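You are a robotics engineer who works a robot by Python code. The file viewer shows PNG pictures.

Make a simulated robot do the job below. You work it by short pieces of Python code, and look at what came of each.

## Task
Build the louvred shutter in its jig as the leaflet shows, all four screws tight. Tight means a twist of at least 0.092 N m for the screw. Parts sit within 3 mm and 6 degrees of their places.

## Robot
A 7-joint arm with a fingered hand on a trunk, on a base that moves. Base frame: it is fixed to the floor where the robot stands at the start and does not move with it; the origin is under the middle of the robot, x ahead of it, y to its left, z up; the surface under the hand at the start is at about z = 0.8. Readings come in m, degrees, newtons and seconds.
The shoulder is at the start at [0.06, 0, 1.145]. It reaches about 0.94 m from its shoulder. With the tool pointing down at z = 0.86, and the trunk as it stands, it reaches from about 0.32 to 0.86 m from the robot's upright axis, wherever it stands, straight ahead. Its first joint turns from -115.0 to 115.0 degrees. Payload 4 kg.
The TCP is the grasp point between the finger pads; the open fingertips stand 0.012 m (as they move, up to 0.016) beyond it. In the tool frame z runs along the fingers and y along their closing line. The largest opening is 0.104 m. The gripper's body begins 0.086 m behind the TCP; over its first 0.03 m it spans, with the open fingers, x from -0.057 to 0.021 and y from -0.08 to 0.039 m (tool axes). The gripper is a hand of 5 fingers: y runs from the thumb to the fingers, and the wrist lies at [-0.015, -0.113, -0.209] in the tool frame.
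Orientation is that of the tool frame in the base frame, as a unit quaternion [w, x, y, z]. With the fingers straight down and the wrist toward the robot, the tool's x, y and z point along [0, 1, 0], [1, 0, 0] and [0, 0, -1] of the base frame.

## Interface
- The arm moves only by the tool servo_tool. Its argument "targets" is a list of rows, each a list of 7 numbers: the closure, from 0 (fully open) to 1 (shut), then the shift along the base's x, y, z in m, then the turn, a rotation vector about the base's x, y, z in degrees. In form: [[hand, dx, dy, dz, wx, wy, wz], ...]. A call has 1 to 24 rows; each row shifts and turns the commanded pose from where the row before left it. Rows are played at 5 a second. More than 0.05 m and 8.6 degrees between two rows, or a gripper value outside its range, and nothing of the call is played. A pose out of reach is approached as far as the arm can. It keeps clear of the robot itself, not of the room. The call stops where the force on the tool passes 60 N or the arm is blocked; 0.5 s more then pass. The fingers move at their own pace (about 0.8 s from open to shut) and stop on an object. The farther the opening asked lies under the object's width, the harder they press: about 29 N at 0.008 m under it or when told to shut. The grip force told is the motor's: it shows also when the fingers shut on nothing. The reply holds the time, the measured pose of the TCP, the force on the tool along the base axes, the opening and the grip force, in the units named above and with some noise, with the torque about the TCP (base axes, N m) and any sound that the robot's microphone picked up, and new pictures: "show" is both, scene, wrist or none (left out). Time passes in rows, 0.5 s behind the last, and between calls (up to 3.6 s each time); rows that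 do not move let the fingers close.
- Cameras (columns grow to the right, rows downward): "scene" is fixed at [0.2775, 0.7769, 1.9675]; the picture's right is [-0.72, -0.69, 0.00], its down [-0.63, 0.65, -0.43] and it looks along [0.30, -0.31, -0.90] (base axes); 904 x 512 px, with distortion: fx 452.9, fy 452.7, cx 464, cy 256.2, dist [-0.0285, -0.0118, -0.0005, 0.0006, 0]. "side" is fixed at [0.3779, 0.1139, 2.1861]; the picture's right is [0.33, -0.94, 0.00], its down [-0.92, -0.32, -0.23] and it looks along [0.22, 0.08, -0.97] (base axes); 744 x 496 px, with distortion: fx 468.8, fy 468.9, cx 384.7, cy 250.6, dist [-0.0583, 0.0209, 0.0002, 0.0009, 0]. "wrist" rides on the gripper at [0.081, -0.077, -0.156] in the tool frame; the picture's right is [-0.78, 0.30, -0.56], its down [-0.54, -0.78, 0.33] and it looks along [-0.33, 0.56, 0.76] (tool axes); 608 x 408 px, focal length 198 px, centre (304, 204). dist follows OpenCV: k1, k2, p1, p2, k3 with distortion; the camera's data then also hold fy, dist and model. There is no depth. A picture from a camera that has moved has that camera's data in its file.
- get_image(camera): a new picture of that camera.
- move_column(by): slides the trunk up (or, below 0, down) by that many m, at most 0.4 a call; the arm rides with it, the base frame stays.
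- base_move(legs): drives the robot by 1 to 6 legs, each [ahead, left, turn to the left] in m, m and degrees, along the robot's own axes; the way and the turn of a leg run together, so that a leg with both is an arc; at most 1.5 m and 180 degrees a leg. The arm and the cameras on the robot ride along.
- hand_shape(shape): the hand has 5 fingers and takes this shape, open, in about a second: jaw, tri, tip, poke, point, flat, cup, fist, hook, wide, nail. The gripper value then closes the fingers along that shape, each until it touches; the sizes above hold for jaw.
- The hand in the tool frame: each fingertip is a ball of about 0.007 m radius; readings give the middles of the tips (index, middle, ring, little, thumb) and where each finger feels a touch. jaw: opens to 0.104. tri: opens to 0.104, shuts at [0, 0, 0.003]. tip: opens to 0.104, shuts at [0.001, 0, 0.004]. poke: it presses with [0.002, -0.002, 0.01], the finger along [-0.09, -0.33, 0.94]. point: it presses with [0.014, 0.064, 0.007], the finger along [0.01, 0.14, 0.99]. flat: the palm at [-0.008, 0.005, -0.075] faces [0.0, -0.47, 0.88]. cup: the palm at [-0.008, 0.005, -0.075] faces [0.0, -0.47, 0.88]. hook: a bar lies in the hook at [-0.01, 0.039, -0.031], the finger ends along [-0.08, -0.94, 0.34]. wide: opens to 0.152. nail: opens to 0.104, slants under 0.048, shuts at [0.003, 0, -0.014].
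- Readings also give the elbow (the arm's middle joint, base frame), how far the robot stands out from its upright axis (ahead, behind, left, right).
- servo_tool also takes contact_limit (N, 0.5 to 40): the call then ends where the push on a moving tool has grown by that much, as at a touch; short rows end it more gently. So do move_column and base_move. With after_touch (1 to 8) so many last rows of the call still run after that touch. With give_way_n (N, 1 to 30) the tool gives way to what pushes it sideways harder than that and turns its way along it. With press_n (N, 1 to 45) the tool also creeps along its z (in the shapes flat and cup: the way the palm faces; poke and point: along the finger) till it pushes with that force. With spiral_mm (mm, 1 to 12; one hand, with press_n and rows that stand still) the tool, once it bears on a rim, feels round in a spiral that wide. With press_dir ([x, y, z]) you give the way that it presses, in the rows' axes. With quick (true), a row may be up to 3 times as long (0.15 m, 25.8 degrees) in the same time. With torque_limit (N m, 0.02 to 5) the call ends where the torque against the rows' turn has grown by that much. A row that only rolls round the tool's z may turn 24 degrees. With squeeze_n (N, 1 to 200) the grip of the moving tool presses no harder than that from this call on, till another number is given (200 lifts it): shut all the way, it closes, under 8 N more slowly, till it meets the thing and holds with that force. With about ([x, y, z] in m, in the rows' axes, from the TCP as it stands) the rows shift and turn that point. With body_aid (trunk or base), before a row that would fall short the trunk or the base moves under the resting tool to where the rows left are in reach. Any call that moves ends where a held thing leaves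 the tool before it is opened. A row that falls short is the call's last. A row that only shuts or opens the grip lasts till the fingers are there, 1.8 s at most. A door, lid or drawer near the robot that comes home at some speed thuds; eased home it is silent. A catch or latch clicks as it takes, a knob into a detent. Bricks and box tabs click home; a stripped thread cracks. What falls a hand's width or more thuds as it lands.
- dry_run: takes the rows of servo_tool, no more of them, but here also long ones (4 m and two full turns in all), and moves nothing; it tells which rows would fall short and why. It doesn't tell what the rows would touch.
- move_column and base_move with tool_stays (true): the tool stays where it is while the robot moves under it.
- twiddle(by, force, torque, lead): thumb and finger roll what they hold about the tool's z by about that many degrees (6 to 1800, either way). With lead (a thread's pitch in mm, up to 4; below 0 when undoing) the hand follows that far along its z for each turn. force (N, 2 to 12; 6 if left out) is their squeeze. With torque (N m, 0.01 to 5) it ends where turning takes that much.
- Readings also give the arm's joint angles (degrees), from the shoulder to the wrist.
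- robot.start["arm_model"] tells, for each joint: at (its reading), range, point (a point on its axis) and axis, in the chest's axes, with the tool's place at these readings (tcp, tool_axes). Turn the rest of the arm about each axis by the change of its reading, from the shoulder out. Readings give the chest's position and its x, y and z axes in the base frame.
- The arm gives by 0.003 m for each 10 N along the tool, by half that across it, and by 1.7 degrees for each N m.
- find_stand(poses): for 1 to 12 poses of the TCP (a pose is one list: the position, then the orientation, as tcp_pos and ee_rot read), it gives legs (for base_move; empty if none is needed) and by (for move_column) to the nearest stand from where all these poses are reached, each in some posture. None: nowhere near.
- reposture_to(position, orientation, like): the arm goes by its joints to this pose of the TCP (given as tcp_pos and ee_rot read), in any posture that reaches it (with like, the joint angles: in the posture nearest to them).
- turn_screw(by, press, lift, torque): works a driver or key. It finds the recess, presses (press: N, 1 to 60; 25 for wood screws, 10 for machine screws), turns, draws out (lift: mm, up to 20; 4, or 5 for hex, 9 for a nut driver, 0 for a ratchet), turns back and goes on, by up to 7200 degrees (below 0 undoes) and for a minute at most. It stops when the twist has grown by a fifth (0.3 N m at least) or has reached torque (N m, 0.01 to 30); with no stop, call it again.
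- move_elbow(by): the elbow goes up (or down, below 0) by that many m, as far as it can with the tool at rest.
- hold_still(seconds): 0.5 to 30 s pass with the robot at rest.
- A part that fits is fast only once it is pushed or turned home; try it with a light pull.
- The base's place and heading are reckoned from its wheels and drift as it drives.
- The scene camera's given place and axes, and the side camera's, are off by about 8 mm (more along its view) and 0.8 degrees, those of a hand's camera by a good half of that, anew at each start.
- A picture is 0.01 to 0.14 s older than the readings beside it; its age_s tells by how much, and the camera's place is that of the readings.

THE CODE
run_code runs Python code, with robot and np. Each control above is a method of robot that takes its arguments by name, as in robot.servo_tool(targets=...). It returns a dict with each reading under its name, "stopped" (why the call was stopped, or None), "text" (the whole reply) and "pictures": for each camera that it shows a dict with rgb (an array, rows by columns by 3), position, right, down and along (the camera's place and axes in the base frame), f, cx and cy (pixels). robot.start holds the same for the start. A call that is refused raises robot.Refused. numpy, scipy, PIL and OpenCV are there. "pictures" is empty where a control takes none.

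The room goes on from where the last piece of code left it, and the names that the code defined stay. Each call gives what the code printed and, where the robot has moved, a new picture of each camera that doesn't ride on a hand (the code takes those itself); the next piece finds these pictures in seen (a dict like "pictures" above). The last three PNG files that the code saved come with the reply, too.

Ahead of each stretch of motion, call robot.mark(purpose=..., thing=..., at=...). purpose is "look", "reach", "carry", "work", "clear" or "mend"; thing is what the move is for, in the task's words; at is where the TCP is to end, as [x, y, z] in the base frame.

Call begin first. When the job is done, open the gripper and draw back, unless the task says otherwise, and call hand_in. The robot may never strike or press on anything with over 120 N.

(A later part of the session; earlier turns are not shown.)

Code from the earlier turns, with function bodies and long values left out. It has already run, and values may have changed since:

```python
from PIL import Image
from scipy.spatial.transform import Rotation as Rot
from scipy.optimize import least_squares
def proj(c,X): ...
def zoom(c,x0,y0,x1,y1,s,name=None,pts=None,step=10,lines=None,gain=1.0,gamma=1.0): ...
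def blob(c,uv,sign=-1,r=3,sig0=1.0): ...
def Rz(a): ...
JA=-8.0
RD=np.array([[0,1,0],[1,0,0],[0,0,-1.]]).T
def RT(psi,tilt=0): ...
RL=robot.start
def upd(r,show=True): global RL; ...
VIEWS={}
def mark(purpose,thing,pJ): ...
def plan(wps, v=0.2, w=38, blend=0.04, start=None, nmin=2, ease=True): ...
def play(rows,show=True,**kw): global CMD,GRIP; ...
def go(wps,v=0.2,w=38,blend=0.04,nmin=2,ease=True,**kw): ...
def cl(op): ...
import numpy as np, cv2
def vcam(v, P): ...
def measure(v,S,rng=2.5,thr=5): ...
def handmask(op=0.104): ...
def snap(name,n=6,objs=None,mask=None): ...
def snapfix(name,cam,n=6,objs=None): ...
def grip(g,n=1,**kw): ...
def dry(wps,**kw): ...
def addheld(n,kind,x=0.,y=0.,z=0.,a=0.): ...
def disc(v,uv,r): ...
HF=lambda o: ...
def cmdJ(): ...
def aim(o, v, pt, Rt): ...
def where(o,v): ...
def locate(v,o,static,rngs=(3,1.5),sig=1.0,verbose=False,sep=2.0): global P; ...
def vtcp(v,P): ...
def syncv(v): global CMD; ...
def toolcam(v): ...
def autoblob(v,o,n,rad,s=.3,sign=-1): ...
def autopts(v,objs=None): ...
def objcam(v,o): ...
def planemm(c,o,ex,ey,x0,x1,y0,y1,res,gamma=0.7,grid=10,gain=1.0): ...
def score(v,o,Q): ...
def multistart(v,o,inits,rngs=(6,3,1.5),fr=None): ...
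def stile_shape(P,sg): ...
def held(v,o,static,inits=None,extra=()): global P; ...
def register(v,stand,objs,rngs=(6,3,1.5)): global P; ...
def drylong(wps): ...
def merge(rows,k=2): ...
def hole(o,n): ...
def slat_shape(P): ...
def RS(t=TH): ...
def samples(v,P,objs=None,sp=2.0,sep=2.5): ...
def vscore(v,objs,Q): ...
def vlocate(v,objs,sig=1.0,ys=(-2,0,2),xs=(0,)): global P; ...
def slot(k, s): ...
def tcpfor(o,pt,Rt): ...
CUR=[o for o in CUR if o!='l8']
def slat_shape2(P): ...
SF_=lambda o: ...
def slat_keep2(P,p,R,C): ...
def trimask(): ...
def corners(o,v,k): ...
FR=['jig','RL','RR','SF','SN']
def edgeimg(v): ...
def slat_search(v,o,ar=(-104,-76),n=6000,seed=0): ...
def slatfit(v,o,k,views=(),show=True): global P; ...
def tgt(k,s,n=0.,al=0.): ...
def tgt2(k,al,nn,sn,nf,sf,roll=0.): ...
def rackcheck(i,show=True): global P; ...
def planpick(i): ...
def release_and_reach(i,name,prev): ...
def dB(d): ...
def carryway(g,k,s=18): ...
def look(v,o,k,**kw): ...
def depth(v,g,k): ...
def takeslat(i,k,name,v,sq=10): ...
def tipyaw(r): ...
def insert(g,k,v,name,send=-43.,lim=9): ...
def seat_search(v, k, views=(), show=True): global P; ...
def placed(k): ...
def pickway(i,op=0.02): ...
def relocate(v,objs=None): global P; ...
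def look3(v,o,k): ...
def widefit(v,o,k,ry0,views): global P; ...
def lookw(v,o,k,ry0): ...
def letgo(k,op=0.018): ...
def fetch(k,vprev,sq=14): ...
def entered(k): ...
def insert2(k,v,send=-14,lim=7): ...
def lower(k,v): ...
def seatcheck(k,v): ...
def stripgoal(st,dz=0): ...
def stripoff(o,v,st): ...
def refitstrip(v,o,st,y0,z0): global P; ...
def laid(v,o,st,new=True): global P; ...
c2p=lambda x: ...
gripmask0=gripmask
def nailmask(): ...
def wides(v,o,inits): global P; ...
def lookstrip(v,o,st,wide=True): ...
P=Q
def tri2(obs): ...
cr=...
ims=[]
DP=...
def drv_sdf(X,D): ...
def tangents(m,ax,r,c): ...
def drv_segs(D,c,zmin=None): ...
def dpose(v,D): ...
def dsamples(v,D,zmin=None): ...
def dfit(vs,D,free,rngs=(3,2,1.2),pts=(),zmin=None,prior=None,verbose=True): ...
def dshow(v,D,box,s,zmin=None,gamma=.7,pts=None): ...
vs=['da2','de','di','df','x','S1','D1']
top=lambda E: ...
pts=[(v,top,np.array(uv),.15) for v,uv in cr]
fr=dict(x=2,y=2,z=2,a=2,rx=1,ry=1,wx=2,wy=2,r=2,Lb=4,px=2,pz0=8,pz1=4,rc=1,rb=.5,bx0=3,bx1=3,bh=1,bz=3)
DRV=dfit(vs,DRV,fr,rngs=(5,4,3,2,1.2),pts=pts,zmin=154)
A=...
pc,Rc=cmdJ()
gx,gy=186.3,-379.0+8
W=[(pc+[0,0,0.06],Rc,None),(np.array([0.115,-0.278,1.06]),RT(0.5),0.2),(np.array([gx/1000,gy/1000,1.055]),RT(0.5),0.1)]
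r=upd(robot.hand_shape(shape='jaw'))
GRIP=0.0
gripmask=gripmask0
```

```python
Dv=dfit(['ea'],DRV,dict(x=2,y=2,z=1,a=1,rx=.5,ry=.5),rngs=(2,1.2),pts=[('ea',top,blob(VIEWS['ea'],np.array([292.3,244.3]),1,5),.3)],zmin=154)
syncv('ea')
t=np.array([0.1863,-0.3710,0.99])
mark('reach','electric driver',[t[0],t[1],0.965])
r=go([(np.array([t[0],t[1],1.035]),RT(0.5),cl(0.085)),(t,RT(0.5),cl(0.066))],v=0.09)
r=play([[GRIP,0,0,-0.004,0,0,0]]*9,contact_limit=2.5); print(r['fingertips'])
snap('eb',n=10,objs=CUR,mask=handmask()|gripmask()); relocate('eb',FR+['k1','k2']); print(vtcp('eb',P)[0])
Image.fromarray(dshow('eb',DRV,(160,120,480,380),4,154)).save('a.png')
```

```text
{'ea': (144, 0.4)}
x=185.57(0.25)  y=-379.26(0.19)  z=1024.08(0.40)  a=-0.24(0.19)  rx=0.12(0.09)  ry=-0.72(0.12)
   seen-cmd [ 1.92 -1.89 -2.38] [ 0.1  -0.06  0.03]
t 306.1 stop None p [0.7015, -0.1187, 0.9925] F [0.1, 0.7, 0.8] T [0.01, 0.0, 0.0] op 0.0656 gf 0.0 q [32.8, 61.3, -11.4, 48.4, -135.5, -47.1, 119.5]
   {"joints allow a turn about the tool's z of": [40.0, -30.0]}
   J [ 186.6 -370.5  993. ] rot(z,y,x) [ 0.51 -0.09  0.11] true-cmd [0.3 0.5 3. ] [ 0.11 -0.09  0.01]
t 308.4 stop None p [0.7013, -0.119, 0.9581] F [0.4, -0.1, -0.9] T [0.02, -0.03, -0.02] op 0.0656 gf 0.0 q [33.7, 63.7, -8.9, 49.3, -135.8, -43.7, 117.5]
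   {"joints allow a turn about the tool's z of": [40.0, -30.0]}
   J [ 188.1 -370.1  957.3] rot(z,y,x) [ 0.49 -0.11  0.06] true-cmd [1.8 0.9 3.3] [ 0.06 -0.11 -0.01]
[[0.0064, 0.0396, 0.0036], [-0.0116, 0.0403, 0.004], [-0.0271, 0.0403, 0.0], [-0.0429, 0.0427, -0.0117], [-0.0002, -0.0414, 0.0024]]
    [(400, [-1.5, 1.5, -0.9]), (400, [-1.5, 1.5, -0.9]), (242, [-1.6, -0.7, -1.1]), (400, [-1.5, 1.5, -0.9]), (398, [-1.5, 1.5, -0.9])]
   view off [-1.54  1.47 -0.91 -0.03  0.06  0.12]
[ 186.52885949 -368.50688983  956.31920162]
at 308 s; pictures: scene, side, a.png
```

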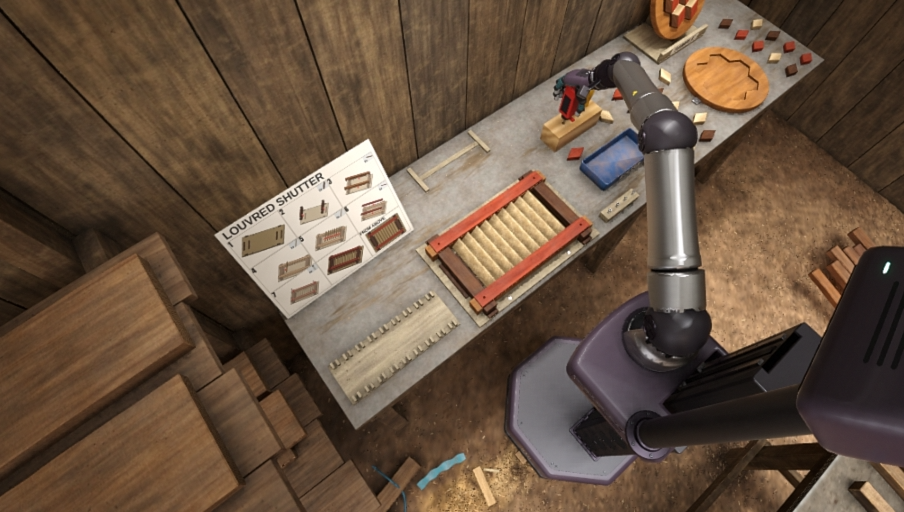

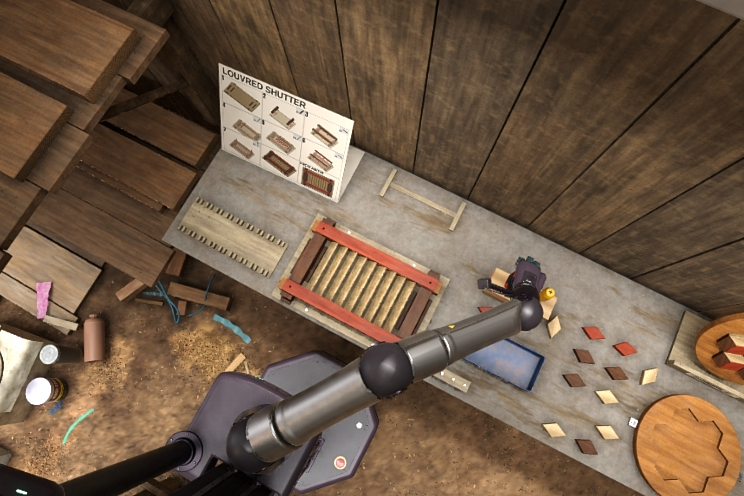

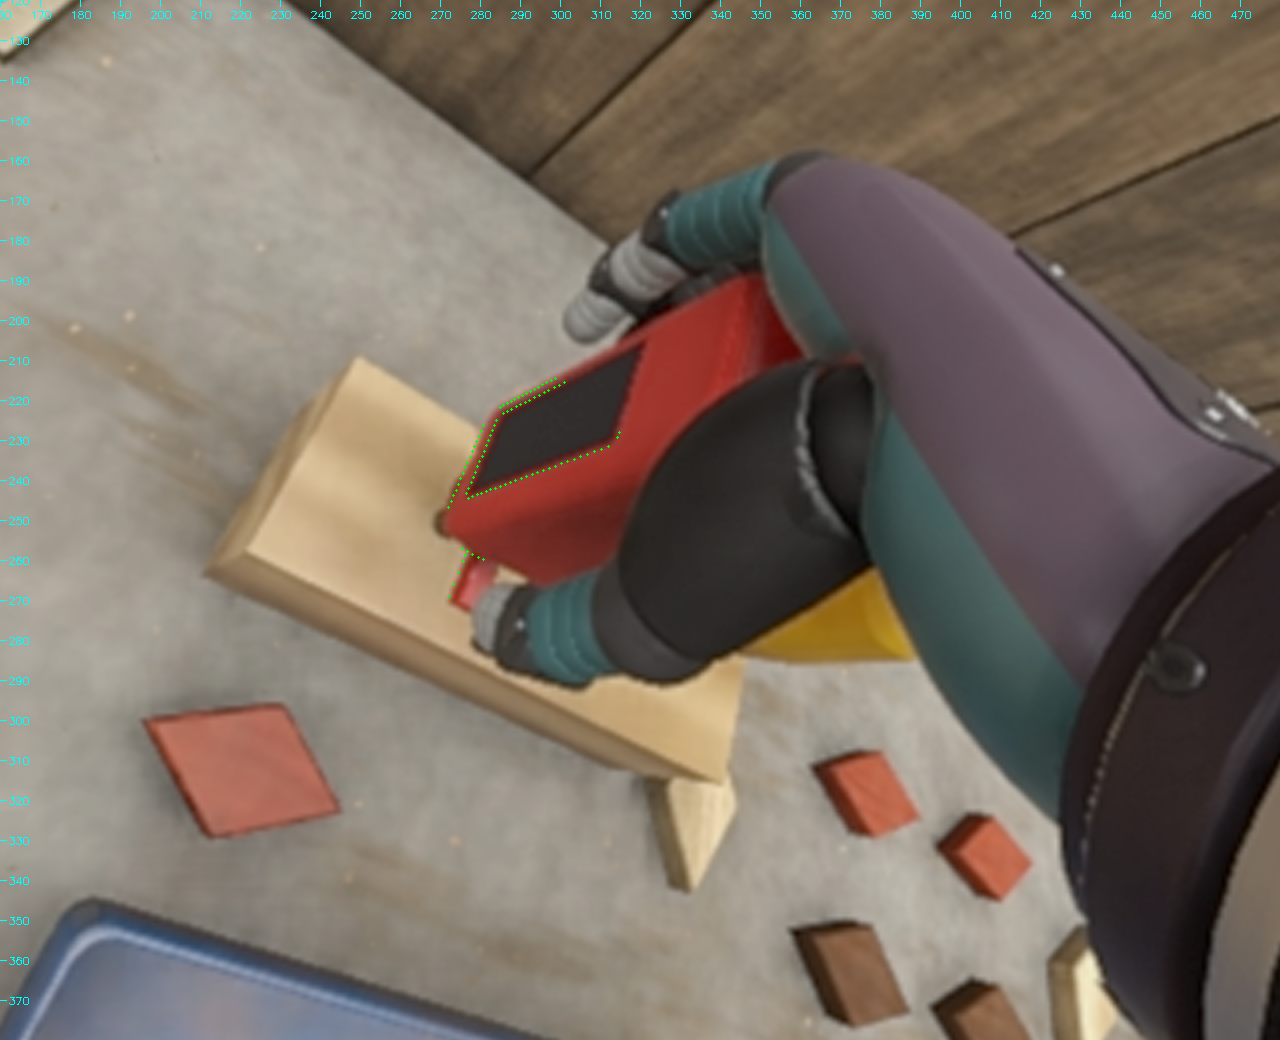

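```python
r=play([[GRIP]+dB([0,-0.0007,-0.002])+[0,0,0]]*3+[[GRIP,0,0,-0.002,0,0,0]],contact_limit=2.5)
snap('ec',n=10,objs=CUR,mask=handmask()|gripmask()); relocate('ec',FR+['k1','k2']); print(vtcp('ec',P)[0])
Image.fromarray(dshow('ec',DRV,(200,140,440,320),5,154)).save('a.png')
```

```text
t 309.8 stop stopped in row 4: the force on the tool changed by as much as was asked; the commanded pose now lies on the row's line, as far along as the tool got p [0.7003, -0.1202, 0.9521] F [0.5, 0.3, 2.4] T [-0.02, -0.04, 0.0] op 0.0656 gf 0.1 q [33.9, 64.4, -9.0, 48.8, -135.4, -43.7, 117.0]
   {'touch': [None, None, [-0.0267, 0.0269, -0.0703], None, None], "joints allow a turn about the tool's z of": [40.0, -30.0], 'stopped in row 4': "the force on the tool changed by as much as was asked; the commanded pose now lies on the row's line, as far along as the tool got"}
   J [ 186.4 -372.   953.9] rot(z,y,x) [ 0.6  -0.15  0.08] true-cmd [-0.7 -0.8  1.8] [-0.18  0.08  0.02]
    [(387, [0.3, 1.3, -2.1]), (387, [0.3, 1.3, -2.1]), (387, [0.3, 1.3, -2.1]), (386, [0.3, 1.2, -2.0]), (387, [0.3, 1.3, -2.1])]
   view off [ 0.34  1.27 -2.07 -0.05  0.02  0.06]
[ 186.67094196 -370.85226826  951.9153665 ]
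at 316 s; pictures: scene, side, a.png
```

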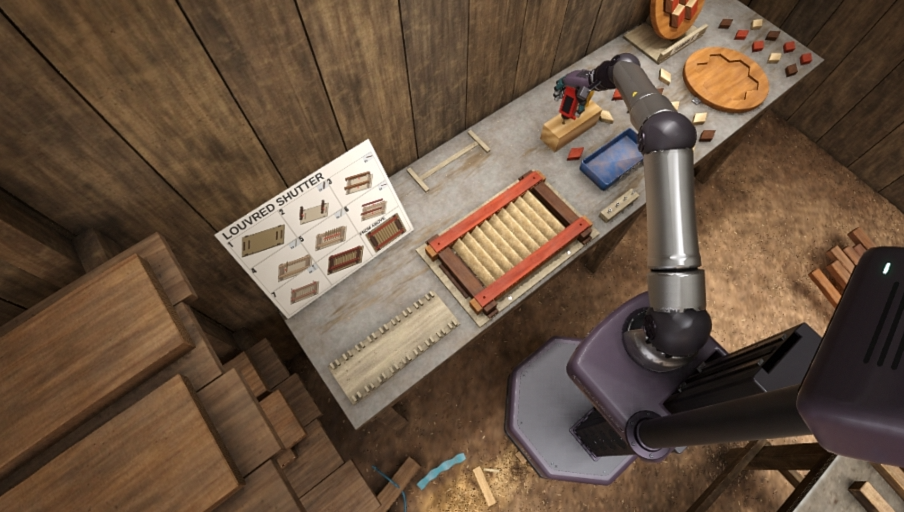

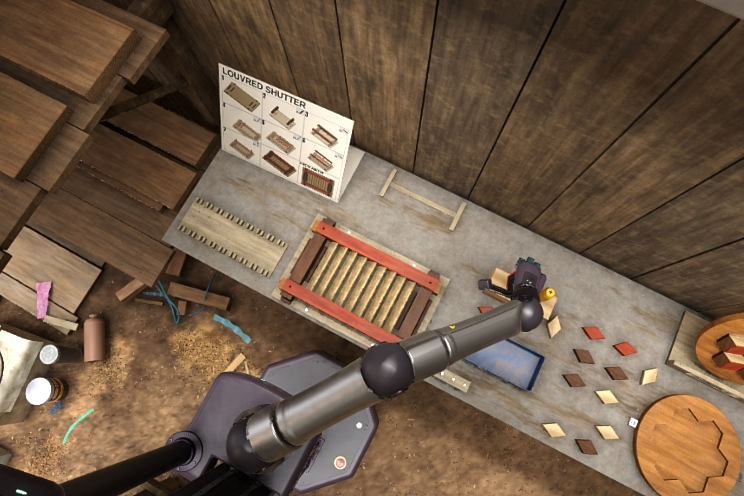

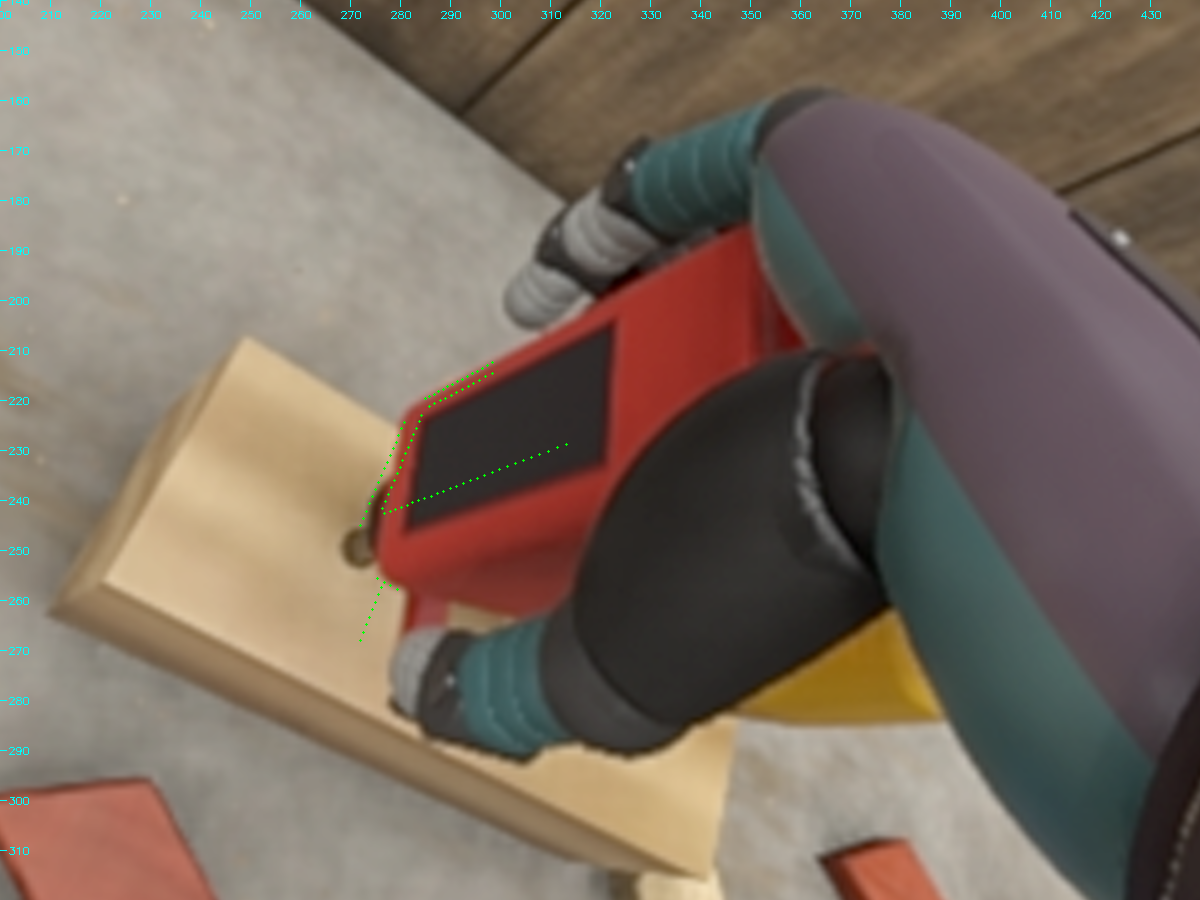

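```python
print(RL['text'])
i1=robot.get_image(camera='wrist')['pictures']['wrist']['rgb'].astype(float)
snap('ed',n=6,objs=CUR,mask=handmask()|gripmask())
for a_ in 'x y z rx ry rz'.split(): P['ved.'+a_]=P['vec.'+a_]
def jawmask(op):
    m=np.zeros((408,608),np.uint8)
    cv2.fillPoly(m,[np.array([(298,200),(308,183),(326,165),(365,154),(420,175),(480,226),(608,240),(608,408),(425,408),(420,320),(380,268),(330,296),(300,296),(276,284),(276,264),(308,260),(316,234),(336,212),(350,206),(348,190),(318,204),(304,209)],np.int32)],1); return m
VIEWS['ed']['dmask']=jawmask(0); VIEWS['ec']['dmask']=jawmask(0)
best=None
for a0 in(5,10,15,20):
    Dq=dfit(['ed'],dict(DRV,a=a0),dict(x=3,y=3,z=1,a=10,rx=1.5,ry=1.5),rngs=(5,3,2,1.2),zmin=154)
Image.fromarray(np.hstack([dshow('ed',Dq,(250,160,380,300),6,154),zoom(VIEWS['ec'],250,160,380,300,6,gamma=.7)])).save('a.png')
```

```text
time: 309.8
tcp_pos: [0.7003, -0.1202, 0.9521]
ee_rot: [0.0, 0.747, 0.665, 0.003]
ft_force: [0.5, 0.3, 2.4]
torque: [-0.02, -0.04, 0.0]
opening: 0.0656
grasp_force: 0.1
shape: jaw
fingertips: [[0.0064, 0.0396, 0.0036], [-0.0116, 0.0403, 0.004], [-0.0271, 0.0403, 0.0], [-0.0429, 0.0427, -0.0117], [-0.0002, -0.0414, 0.0024]]
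touch: [-, -, [-0.0267, 0.0269, -0.0703], -, -]
joint angles: [33.9, 64.4, -9.0, 48.8, -135.4, -43.7, 117.0]
elbow: [0.3701, 0.1204, 1.298]
joints allow a turn about the tool's z of: [40.0, -30.0]
trunk travel left (down, up): [-0.727, 0.263]
robot x, y, heading: [0.0746, 0.3339, -7.2]
stands out: [0.751, 0.276, 0.276, 0.448]
chest position: [0.0742, 0.3353, 1.1462]
chest axes: [[0.9919, -0.1268, -0.0018], [0.1268, 0.9919, 0.0006], [0.0017, -0.0009, 1.0]]
stopped in row 4: the force on the tool changed by as much as was asked; the commanded pose now lies on the row's line, as far along as the tool got
{'ed': (68, 0.59)}
x=193.89(0.96)  y=-379.05(0.48)  z=1027.19(0.76)  a=0.84(0.36)  rx=0.90(0.19)  ry=5.29(0.48)
{'ed': (68, 0.6)}
x=193.87(0.97)  y=-379.13(0.48)  z=1027.10(0.76)  a=0.87(0.36)  rx=0.94(0.19)  ry=5.26(0.49)
{'ed': (113, 0.29)}
x=189.43(0.61)  y=-383.25(0.42)  z=1025.30(0.66)  a=16.78(0.34)  rx=5.15(0.22)  ry=2.57(0.21)
{'ed': (108, 0.35)}
x=190.55(0.68)  y=-383.56(0.45)  z=1024.39(0.71)  a=18.20(0.40)  rx=4.47(0.23)  ry=2.11(0.21)
at 322 s; pictures: a.png
```

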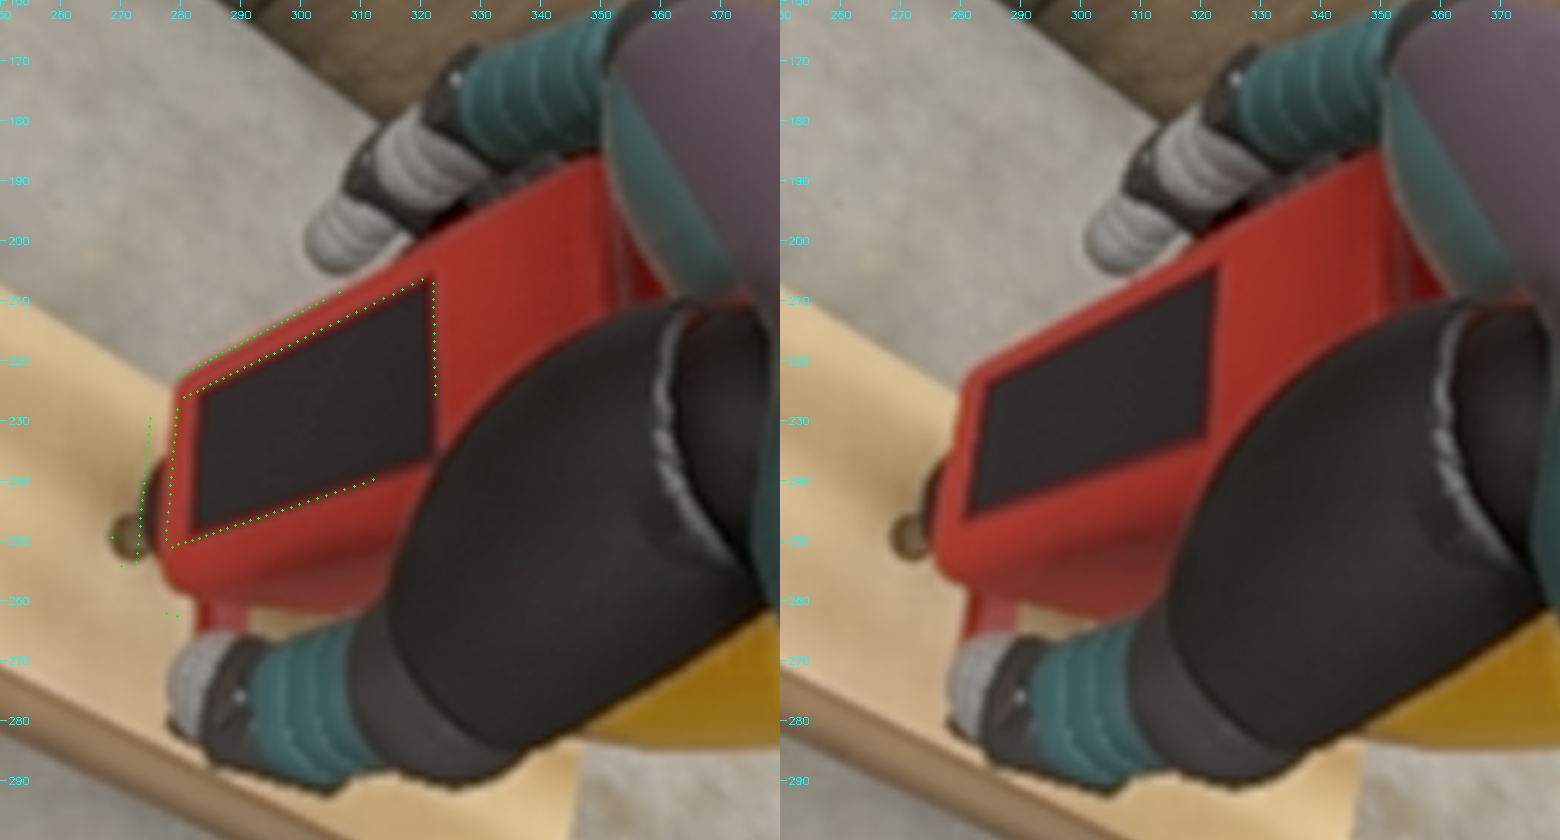

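```python
mark('reach','electric driver',cmdJ()[0]+[0,0,0.008])
r=play([[GRIP,0,0,0.004,0,0,0],[cl(0.06),0,0,0.004,0,0,0],[1.0,0,0,0,0,0,0],[1.0,0,0,0,0,0,0]],squeeze_n=200); print(r['text'])
snap('ee',n=6,objs=CUR,mask=handmask()|gripmask()); relocate('ee',FR+['k1','k2']); print(vtcp('ee',P)[0])
Image.fromarray(dshow('ee',DRV,(230,140,400,320),6,154)).save('a.png')
```

```text
t 324.3 stop None p [0.7006, -0.1197, 0.9605] F [0.8, 0.4, 0.3] T [-0.05, 0.01, 0.03] op 0.0447 gf 9.8 q [33.7, 63.6, -9.4, 48.9, -135.5, -44.4, 117.5]
   {'mean force': [0.41, 0.07, 0.22], 'touch': [[0.0038, 0.0161, 0.0039], None, None, None, [-0.0036, -0.0268, 0.003]], "joints allow a turn about the tool's z of": [40.0, -30.0]}
   J [ 186.3 -372.4  960.5] rot(z,y,x) [ 0.52 -0.09  0.03] true-cmd [-0.8 -1.2  0.4] [-0.22  0.14 -0.06]
time: 324.3
tcp_pos: [0.7006, -0.1197, 0.9605]
ee_rot: [0.0, 0.747, 0.665, 0.003]
ft_force: [0.8, 0.4, 0.3]
mean force: [0.41, 0.07, 0.22]
torque: [-0.05, 0.01, 0.03]
opening: 0.0447
grasp_force: 9.8
shape: jaw
fingertips: [[0.0062, 0.0207, 0.0036], [-0.0114, 0.0337, 0.004], [-0.0279, 0.0226, 0.0002], [-0.0418, 0.0225, -0.012], [-0.0002, -0.0343, 0.003]]
touch: [[0.0038, 0.0161, 0.0039], -, -, -, [-0.0036, -0.0268, 0.003]]
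joint angles: [33.7, 63.6, -9.4, 48.9, -135.5, -44.4, 117.5]
elbow: [0.3676, 0.121, 1.3006]
joints allow a turn about the tool's z of: [40.0, -30.0]
trunk travel left (down, up): [-0.727, 0.263]
robot x, y, heading: [0.0746, 0.3339, -7.2]
stands out: [0.747, 0.276, 0.276, 0.448]
chest position: [0.0744, 0.3351, 1.1462]
chest axes: [[0.9919, -0.1268, -0.002], [0.1268, 0.9919, 0.0007], [0.0019, -0.0009, 1.0]]
    [(390, [-0.2, 1.3, -0.9]), (391, [-0.1, 1.3, -0.9]), (235, [-0.2, -0.8, -1.1]), (391, [-0.2, 1.3, -0.9]), (390, [-0.2, 1.3, -0.9])]
   view off [-0.15  1.32 -0.91 -0.03  0.02  0.09]
[ 186.23641204 -371.04759954  959.56984091]
at 324 s; pictures: scene, side, a.png
```

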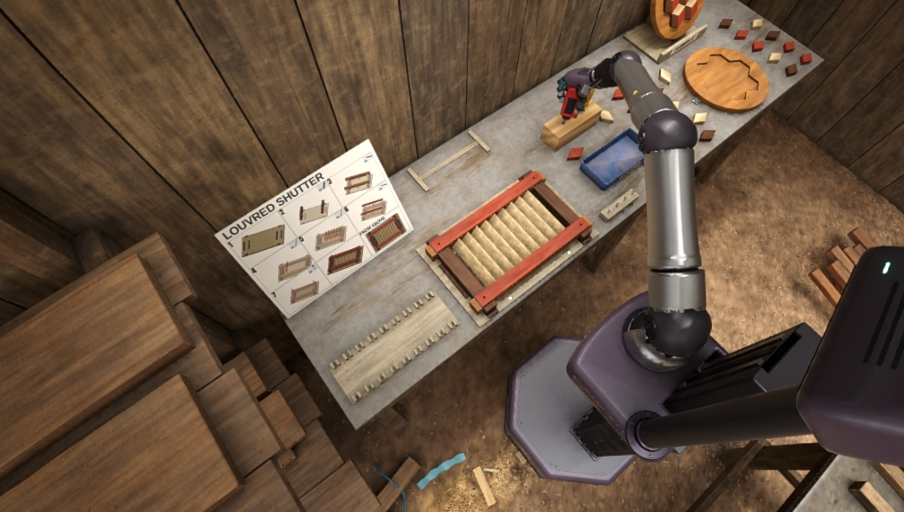

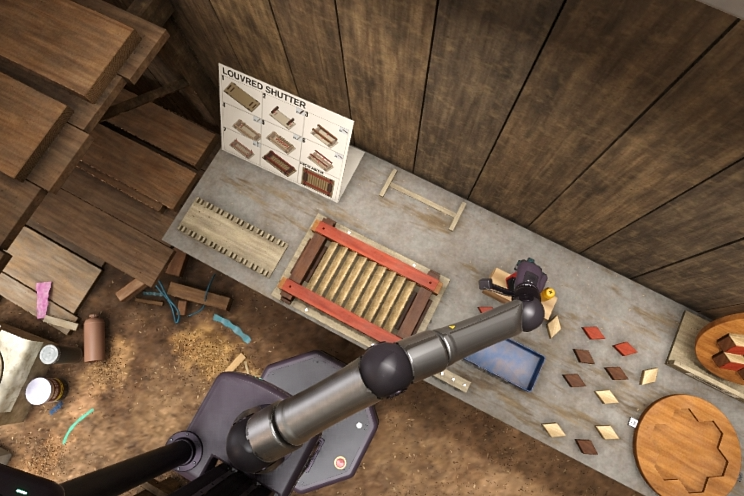

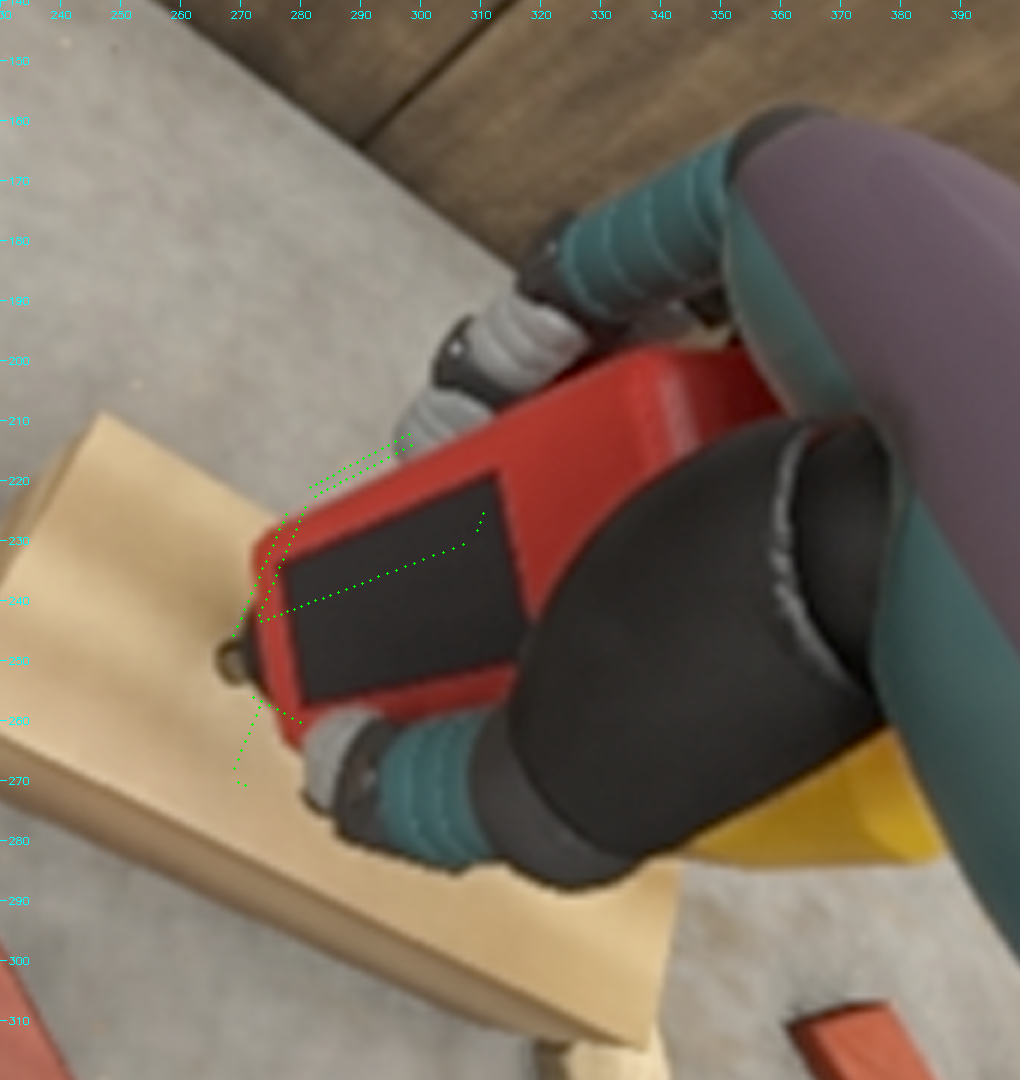

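```python
def jawmask(op=0):
    m=np.zeros((408,608),np.uint8)
    cv2.fillPoly(m,[np.array([(293,213),(301,192),(322,172),(350,156),(370,154),(420,175),(480,226),(608,240),(608,408),(425,408),(420,320),(380,268),(330,292),(300,288),(277,276),(278,258),(290,255),(312,256),(318,236),(338,214),(360,207),(350,194),(330,197),(312,211),(298,219)],np.int32)],1); return m
VIEWS['ee']['dmask']=jawmask()
for n,cam in(('eeS','scene'),): snapfix(n,cam,n=8)
res=[]
for a0 in(25,32,39,46):
  for dx in(0,-4):
    Dq=dfit(['ee'],dict(DRV,a=a0,x=DRV['x']+dx,ry=dx*0.3),dict(x=4,y=4,z=.5,a=10,rx=2,ry=2),rngs=(5,3,2,1.2),zmin=154,pts=[('ee',lambda E:(0,0,-156),np.array([269.,250.3]),.7)],verbose=False)
    n=0
    for key,t,S in dsamples('ee',Dq,154):
        off,g,ok=measure('ee',S,1.5); n+=np.sum(ok*np.exp(-off**2/.5))
    res.append((n,Dq)); print(round(n),[round(Dq[k],1) for k in 'x y z a rx ry'.split()])
Dq=max(res,key=lambda x:x[0])[1]
Image.fromarray(np.hstack([dshow('ee',Dq,(250,160,380,300),6,154),dshow('eeS',Dq,(545,62,605,132),12,154)])).save('a.png')
```

```text
34 [188.2, -381.3, 1024.7, 21.4, 2.0, -0.1]
105 [186.2, -383.3, 1024.4, 35.0, 1.1, -1.0]
105 [186.2, -383.3, 1024.4, 35.1, 1.1, -1.0]
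105 [186.2, -383.3, 1024.4, 35.1, 1.1, -1.0]
105 [186.2, -383.3, 1024.4, 35.1, 1.1, -1.0]
105 [186.2, -383.3, 1024.4, 35.1, 1.1, -1.0]
105 [186.2, -383.3, 1024.4, 35.0, 1.1, -1.0]
61 [183.4, -379.0, 1024.0, 34.3, 0.6, 0.3]
at 324 s; pictures: a.png
```

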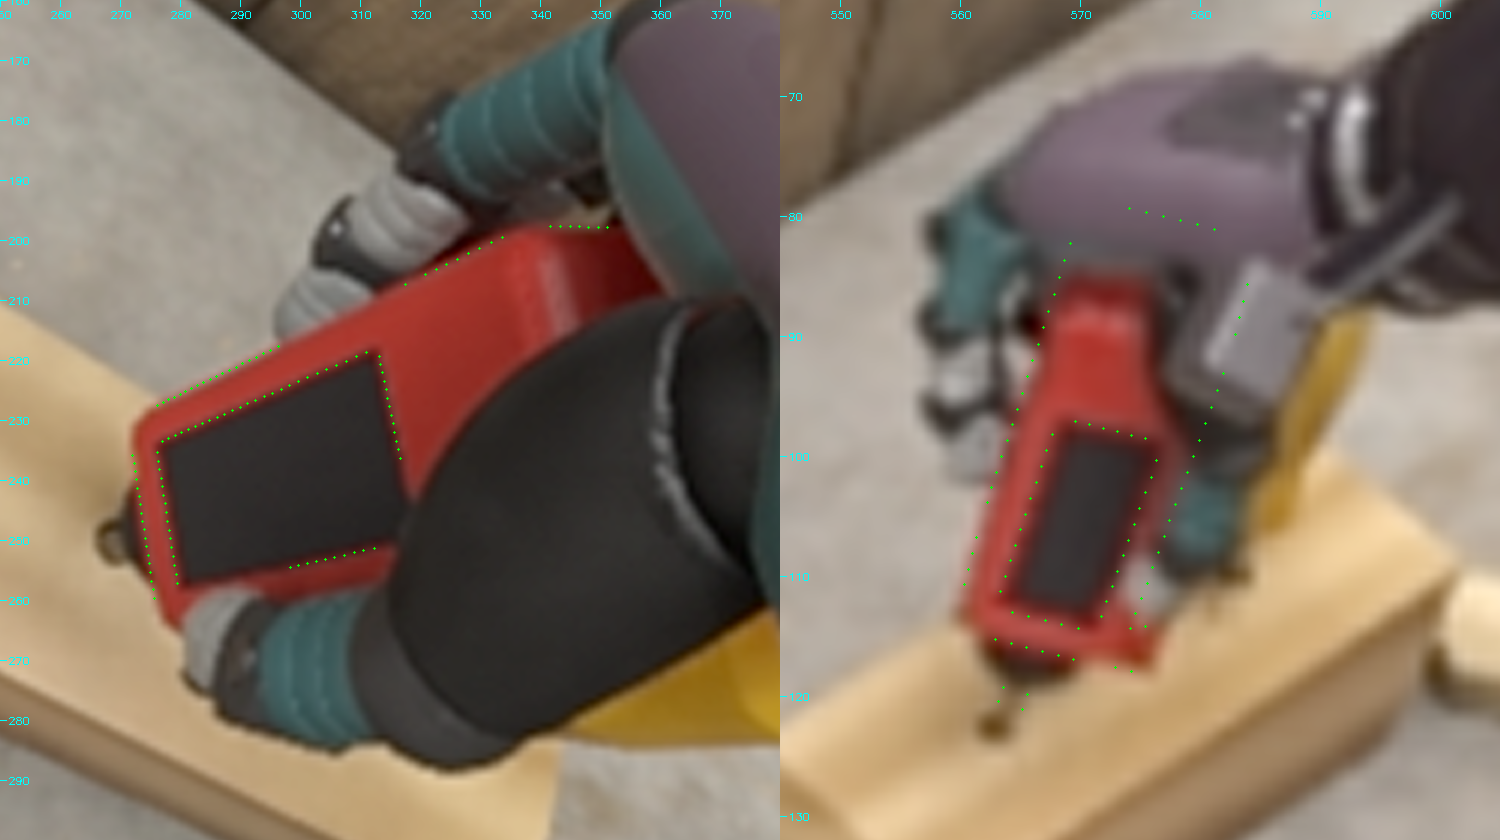

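```python
syncv('ee')
ax=np.array([186.9,-380.8]); psi=35.
def tcpat(ax,psi,z,off=8.): return np.r_[(np.array(ax)+(Rz(psi)@[0,off,0])[:2])/1000,z]
W=[(tcpat(ax,psi/2,0.9605),RT(psi/2),None),(tcpat(ax,psi,0.9605),RT(psi),None)]
g_=GRIP; GRIP=cl(0.078); rows=plan(W,v=0.05,w=38,blend=0.002,ease=False); GRIP=g_
r=robot.dry_run(targets=rows); print(r['text'])
if 'every row' in r['text']:
    mark('mend','electric driver',W[-1][0])
    rows=[[cl(0.078),0,0,0,0,0,0]]+rows+[[cl(0.06),0,0,0,0,0,0],[1.0,0,0,0,0,0,0],[1.0,0,0,0,0,0,0],[1.0,0,0,0,0,0,0]]
    r=play(rows); print(r['text'])
    snap('ef',n=6,objs=CUR,mask=handmask()|gripmask()); relocate('ef',FR+['k1','k2']); print(vtcp('ef',P)[0])
    Image.fromarray(dshow('ef',Dq,(230,140,400,320),6,154)).save('a.png')
```

```text
seen-cmd [-0.85  0.15 -0.53] [-0.25  0.16  0.03]
every row is in reach
fingertips at the last pose, as now bent (base frame): [[0.712, -0.108, 0.957], [0.731, -0.117, 0.957], [0.729, -0.137, 0.961], [0.735, -0.151, 0.973], [0.666, -0.139, 0.958]]
t 329.3 stop None p [0.6962, -0.1241, 0.9618] F [-0.6, 0.8, 0.2] T [0.01, -0.02, -0.02] op 0.0354 gf 23.2 q [40.2, 84.0, -5.8, 7.9, -137.5, -80.0, 100.3]
   {'mean force': [0.16, -0.02, -0.05], 'touch': [[0.0048, 0.0206, 0.0045], [-0.0112, 0.0215, 0.004], [-0.0245, 0.0206, 0.0005], None, [0.0011, -0.0212, 0.0037]], "joints allow a turn about the tool's z of": [80.0, 0.0]}
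   J [ 183.2 -377.   960.9] rot(z,y,x) [34.69 -0.08  0.24] true-cmd [ 0.9 -2.7  0.4] [ 0.24 -0.08 -0.31]
time: 329.3
tcp_pos: [0.6962, -0.1241, 0.9618]
ee_rot: [0.0, 0.519, 0.855, 0.003]
ft_force: [-0.6, 0.8, 0.2]
mean force: [0.16, -0.02, -0.05]
torque: [0.01, -0.02, -0.02]
opening: 0.0354
grasp_force: 23.2
shape: jaw
fingertips: [[0.0049, 0.025, 0.0038], [-0.011, 0.0258, 0.0032], [-0.0281, 0.0253, -0.0003], [-0.0427, 0.0229, -0.0125], [0.001, -0.0261, 0.0036]]
touch: [[0.0048, 0.0206, 0.0045], [-0.0112, 0.0215, 0.004], [-0.0245, 0.0206, 0.0005], -, [0.0011, -0.0212, 0.0037]]
joint angles: [40.2, 84.0, -5.8, 7.9, -137.5, -80.0, 100.3]
elbow: [0.366, 0.0721, 1.1827]
joints allow a turn about the tool's z of: [80.0, 0.0]
trunk travel left (down, up): [-0.727, 0.263]
robot x, y, heading: [0.0746, 0.3339, -7.2]
stands out: [0.745, 0.276, 0.276, 0.52]
chest position: [0.0744, 0.3348, 1.1462]
chest axes: [[0.9919, -0.1269, -0.002], [0.1269, 0.9919, 0.001], [0.0019, -0.0012, 1.0]]
    [(563, [-1.0, 1.6, -1.1]), (563, [-1.0, 1.6, -1.1]), (562, [-1.0, 1.6, -1.1]), (563, [-1.0, 1.6, -1.1]), (563, [-1.0, 1.6, -1.1])]
   view off [-0.99  1.58 -1.07  0.01  0.    0.08]
[ 182.26774882 -375.19367569  959.78746095]
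at 329 s; pictures: scene, side, a.png
```

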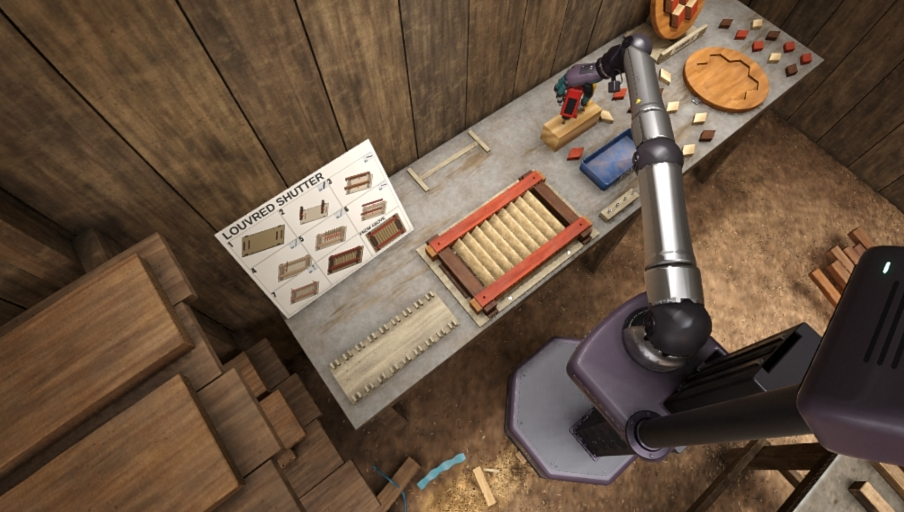

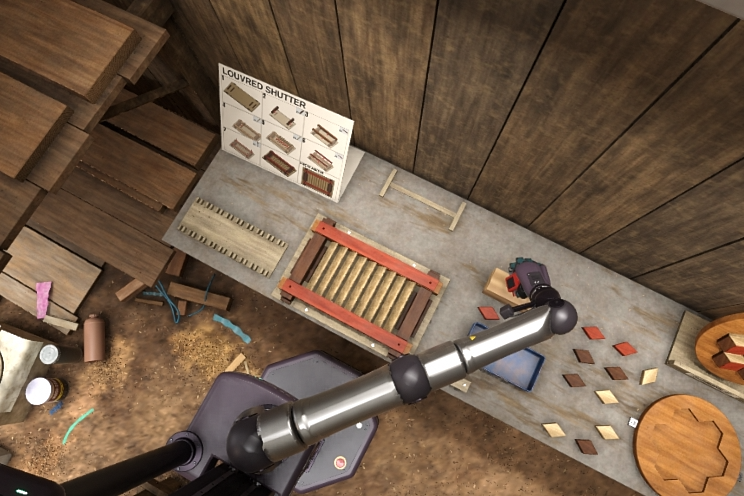

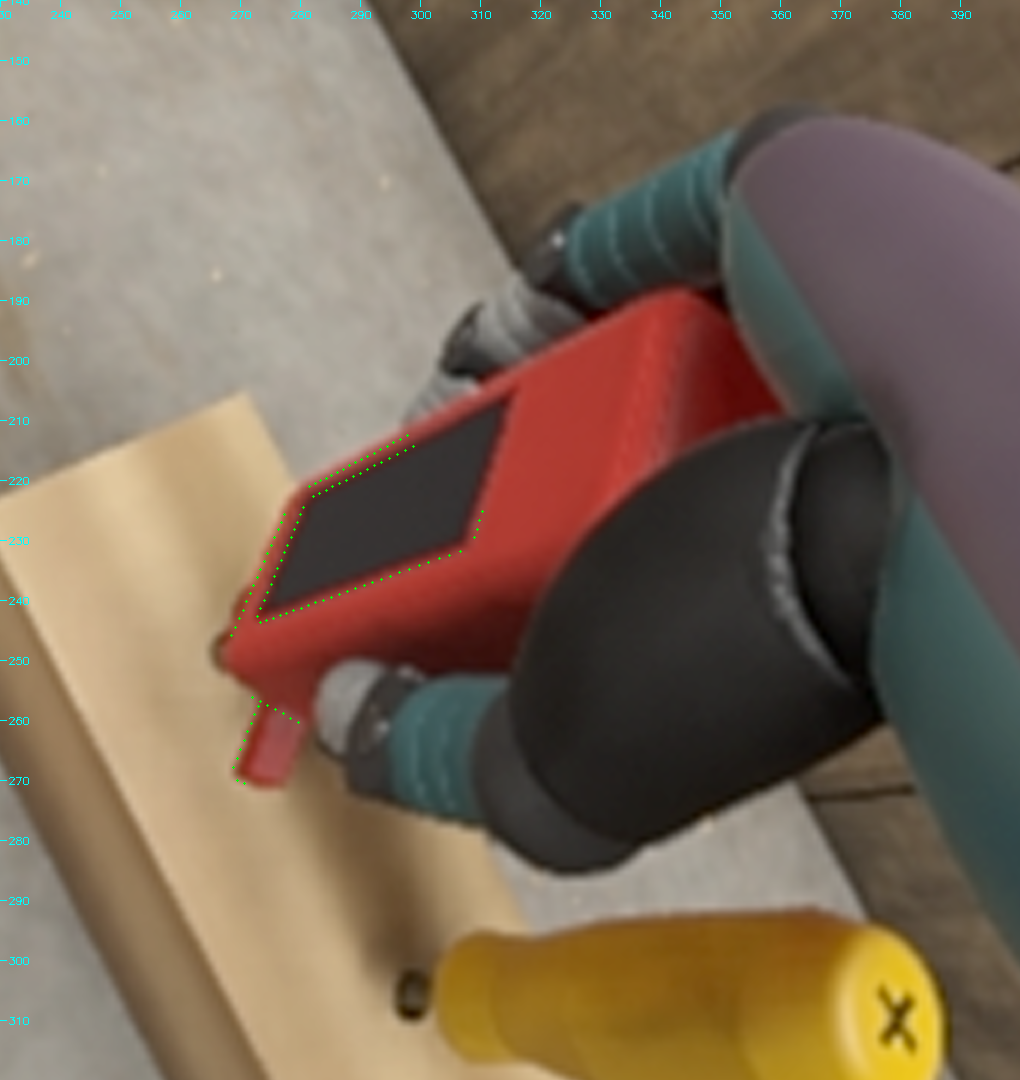

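```python
import inspect
print({k:v for k,v in RL.items() if k not in('pictures',)})
print(list(VIEWS)[-25:])
print(cmdJ(), JA)
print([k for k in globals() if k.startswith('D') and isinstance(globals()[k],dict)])
```

```text
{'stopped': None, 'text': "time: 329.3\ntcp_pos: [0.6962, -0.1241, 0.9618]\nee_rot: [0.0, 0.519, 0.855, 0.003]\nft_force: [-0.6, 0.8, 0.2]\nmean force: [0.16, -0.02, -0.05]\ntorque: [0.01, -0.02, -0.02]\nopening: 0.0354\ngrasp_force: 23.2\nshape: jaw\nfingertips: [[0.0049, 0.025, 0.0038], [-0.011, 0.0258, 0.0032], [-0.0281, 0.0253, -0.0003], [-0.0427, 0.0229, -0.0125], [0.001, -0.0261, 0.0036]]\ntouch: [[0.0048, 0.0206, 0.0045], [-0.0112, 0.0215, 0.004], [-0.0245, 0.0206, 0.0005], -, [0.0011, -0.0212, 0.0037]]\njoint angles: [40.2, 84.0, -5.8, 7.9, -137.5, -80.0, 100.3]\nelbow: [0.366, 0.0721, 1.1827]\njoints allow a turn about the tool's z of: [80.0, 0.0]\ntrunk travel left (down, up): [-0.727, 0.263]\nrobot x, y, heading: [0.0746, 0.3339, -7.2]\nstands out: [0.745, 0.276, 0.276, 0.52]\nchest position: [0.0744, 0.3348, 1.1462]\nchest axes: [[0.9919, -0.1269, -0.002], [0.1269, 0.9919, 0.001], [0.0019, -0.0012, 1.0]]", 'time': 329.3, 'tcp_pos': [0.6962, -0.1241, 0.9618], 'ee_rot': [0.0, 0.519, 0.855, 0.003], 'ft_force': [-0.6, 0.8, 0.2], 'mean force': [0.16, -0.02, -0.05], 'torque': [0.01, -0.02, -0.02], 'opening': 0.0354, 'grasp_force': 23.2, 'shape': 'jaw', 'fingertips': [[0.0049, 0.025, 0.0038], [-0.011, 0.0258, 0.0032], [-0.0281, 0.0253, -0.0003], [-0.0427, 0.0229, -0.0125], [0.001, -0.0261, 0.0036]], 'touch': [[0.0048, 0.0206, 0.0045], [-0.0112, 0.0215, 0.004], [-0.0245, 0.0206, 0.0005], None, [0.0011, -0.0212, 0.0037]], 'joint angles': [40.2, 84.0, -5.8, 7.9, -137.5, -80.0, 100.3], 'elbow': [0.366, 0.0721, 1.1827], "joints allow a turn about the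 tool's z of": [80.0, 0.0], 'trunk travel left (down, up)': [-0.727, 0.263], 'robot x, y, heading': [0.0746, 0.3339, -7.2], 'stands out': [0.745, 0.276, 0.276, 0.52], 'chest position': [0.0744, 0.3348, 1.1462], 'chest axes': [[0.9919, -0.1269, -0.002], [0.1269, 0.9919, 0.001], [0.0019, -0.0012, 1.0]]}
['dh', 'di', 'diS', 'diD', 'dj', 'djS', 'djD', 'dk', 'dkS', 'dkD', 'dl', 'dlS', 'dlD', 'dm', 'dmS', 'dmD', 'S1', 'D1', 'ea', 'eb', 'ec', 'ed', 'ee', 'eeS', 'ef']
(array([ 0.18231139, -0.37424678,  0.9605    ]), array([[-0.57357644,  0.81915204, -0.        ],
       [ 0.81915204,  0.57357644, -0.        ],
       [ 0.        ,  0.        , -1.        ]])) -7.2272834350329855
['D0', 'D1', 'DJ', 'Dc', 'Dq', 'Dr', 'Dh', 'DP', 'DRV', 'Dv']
at 329 s; pictures: none, as the robot has not moved
```

```python
c=snap('eg',6); c['dmask']=jawmask(); 
s=snapfix('egS','scene',6); s['tcpview']='eg'
d=snapfix('egD','side',6); d['tcpview']='eg'
Image.fromarray(zoom(c,0,0,608,408,2,step=50,gamma=.8)).save('a.png')
Image.fromarray(s['rgb']).save('b.png')
Image.fromarray(d['rgb']).save('c.png')
ax=np.array([187.3,-377.5])
pc,Rc=cmdJ()
print(drylong([(pc+[0,0,0.02],RT(33)),(pc+[0,0,0.04],RT(30)),(pc+[0,0,0.07],RT(25)),(pc+[0,0,0.1],RT(15))])['text'])
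print(drylong([(pc+[0,0,0.02],RT(35)),(pc+[0,0,0.04],RT(35)),(pc+[0,0,0.07],RT(35)),(pc+[0,0,0.1],RT(35))])['text'])
print(Dq, Dv)
```

```text
every row is in reach
fingertips at the last pose, as now bent (base frame): [[0.72, -0.115, 1.057], [0.723, -0.131, 1.058], [0.725, -0.148, 1.061], [0.725, -0.163, 1.073], [0.67, -0.126, 1.058]]
would fall short: row 3 (row 3: joint 4 at its end (1 is at the shoulder); short by 0.011 m and 0.0 degrees; the last pose is in reach with the trunk moved by 0.1 m; with body_aid the robot looks for a place from which the rows are in reach)
fingertips at the last pose, as now bent (base frame): [[0.716, -0.107, 1.057], [0.724, -0.121, 1.058], [0.731, -0.137, 1.061], [0.736, -0.151, 1.073], [0.673, -0.135, 1.058]]
{'wx': 21.02352692447618, 'wy': 20.8052095456803, 'r': 6.605990050658557, 'Lb': 109.32388180788563, 'px': 12.745722866150413, 'pz0': 31.00583280443773, 'pz1': 94.86259231718489, 'pt': 0.3, 'rc': 13.954650691030153, 'Lc': 128.0, 'Lk': 136.0, 'rb': 3.1755083858207827, 'bx0': -30.420634250537507, 'bx1': 20.162806839469685, 'bh': 3.945328711200328, 'bz': 117.87040055134881, 'Lt': 195.0, 'x': 186.24090681154752, 'y': -383.2854135961741, 'z': 1024.3766720014307, 'a': 35.07196109852301, 'rx': 1.090715684565223, 'ry': -0.9669701764109979} {'wx': 21.02352692447618, 'wy': 20.8052095456803, 'r': 6.605990050658557, 'Lb': 109.32388180788563, 'px': 12.745722866150413, 'pz0': 31.00583280443773, 'pz1': 94.86259231718489, 'pt': 0.3, 'rc': 13.954650691030153, 'Lc': 128.0, 'Lk': 136.0, 'rb': 3.1755083858207827, 'bx0': -30.420634250537507, 'bx1': 20.162806839469685, 'bh': 3.945328711200328, 'bz': 117.87040055134881, 'Lt': 195.0, 'x': 185.56736424763182, 'y': -379.25810443241727, 'z': 1024.0759508649176, 'a': -0.23614418947498572, 'rx': 0.11853847108744156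, 'ry': -0.7231653996413709}
at 329 s; pictures: scene, side, a.png, b.png, c.png
```

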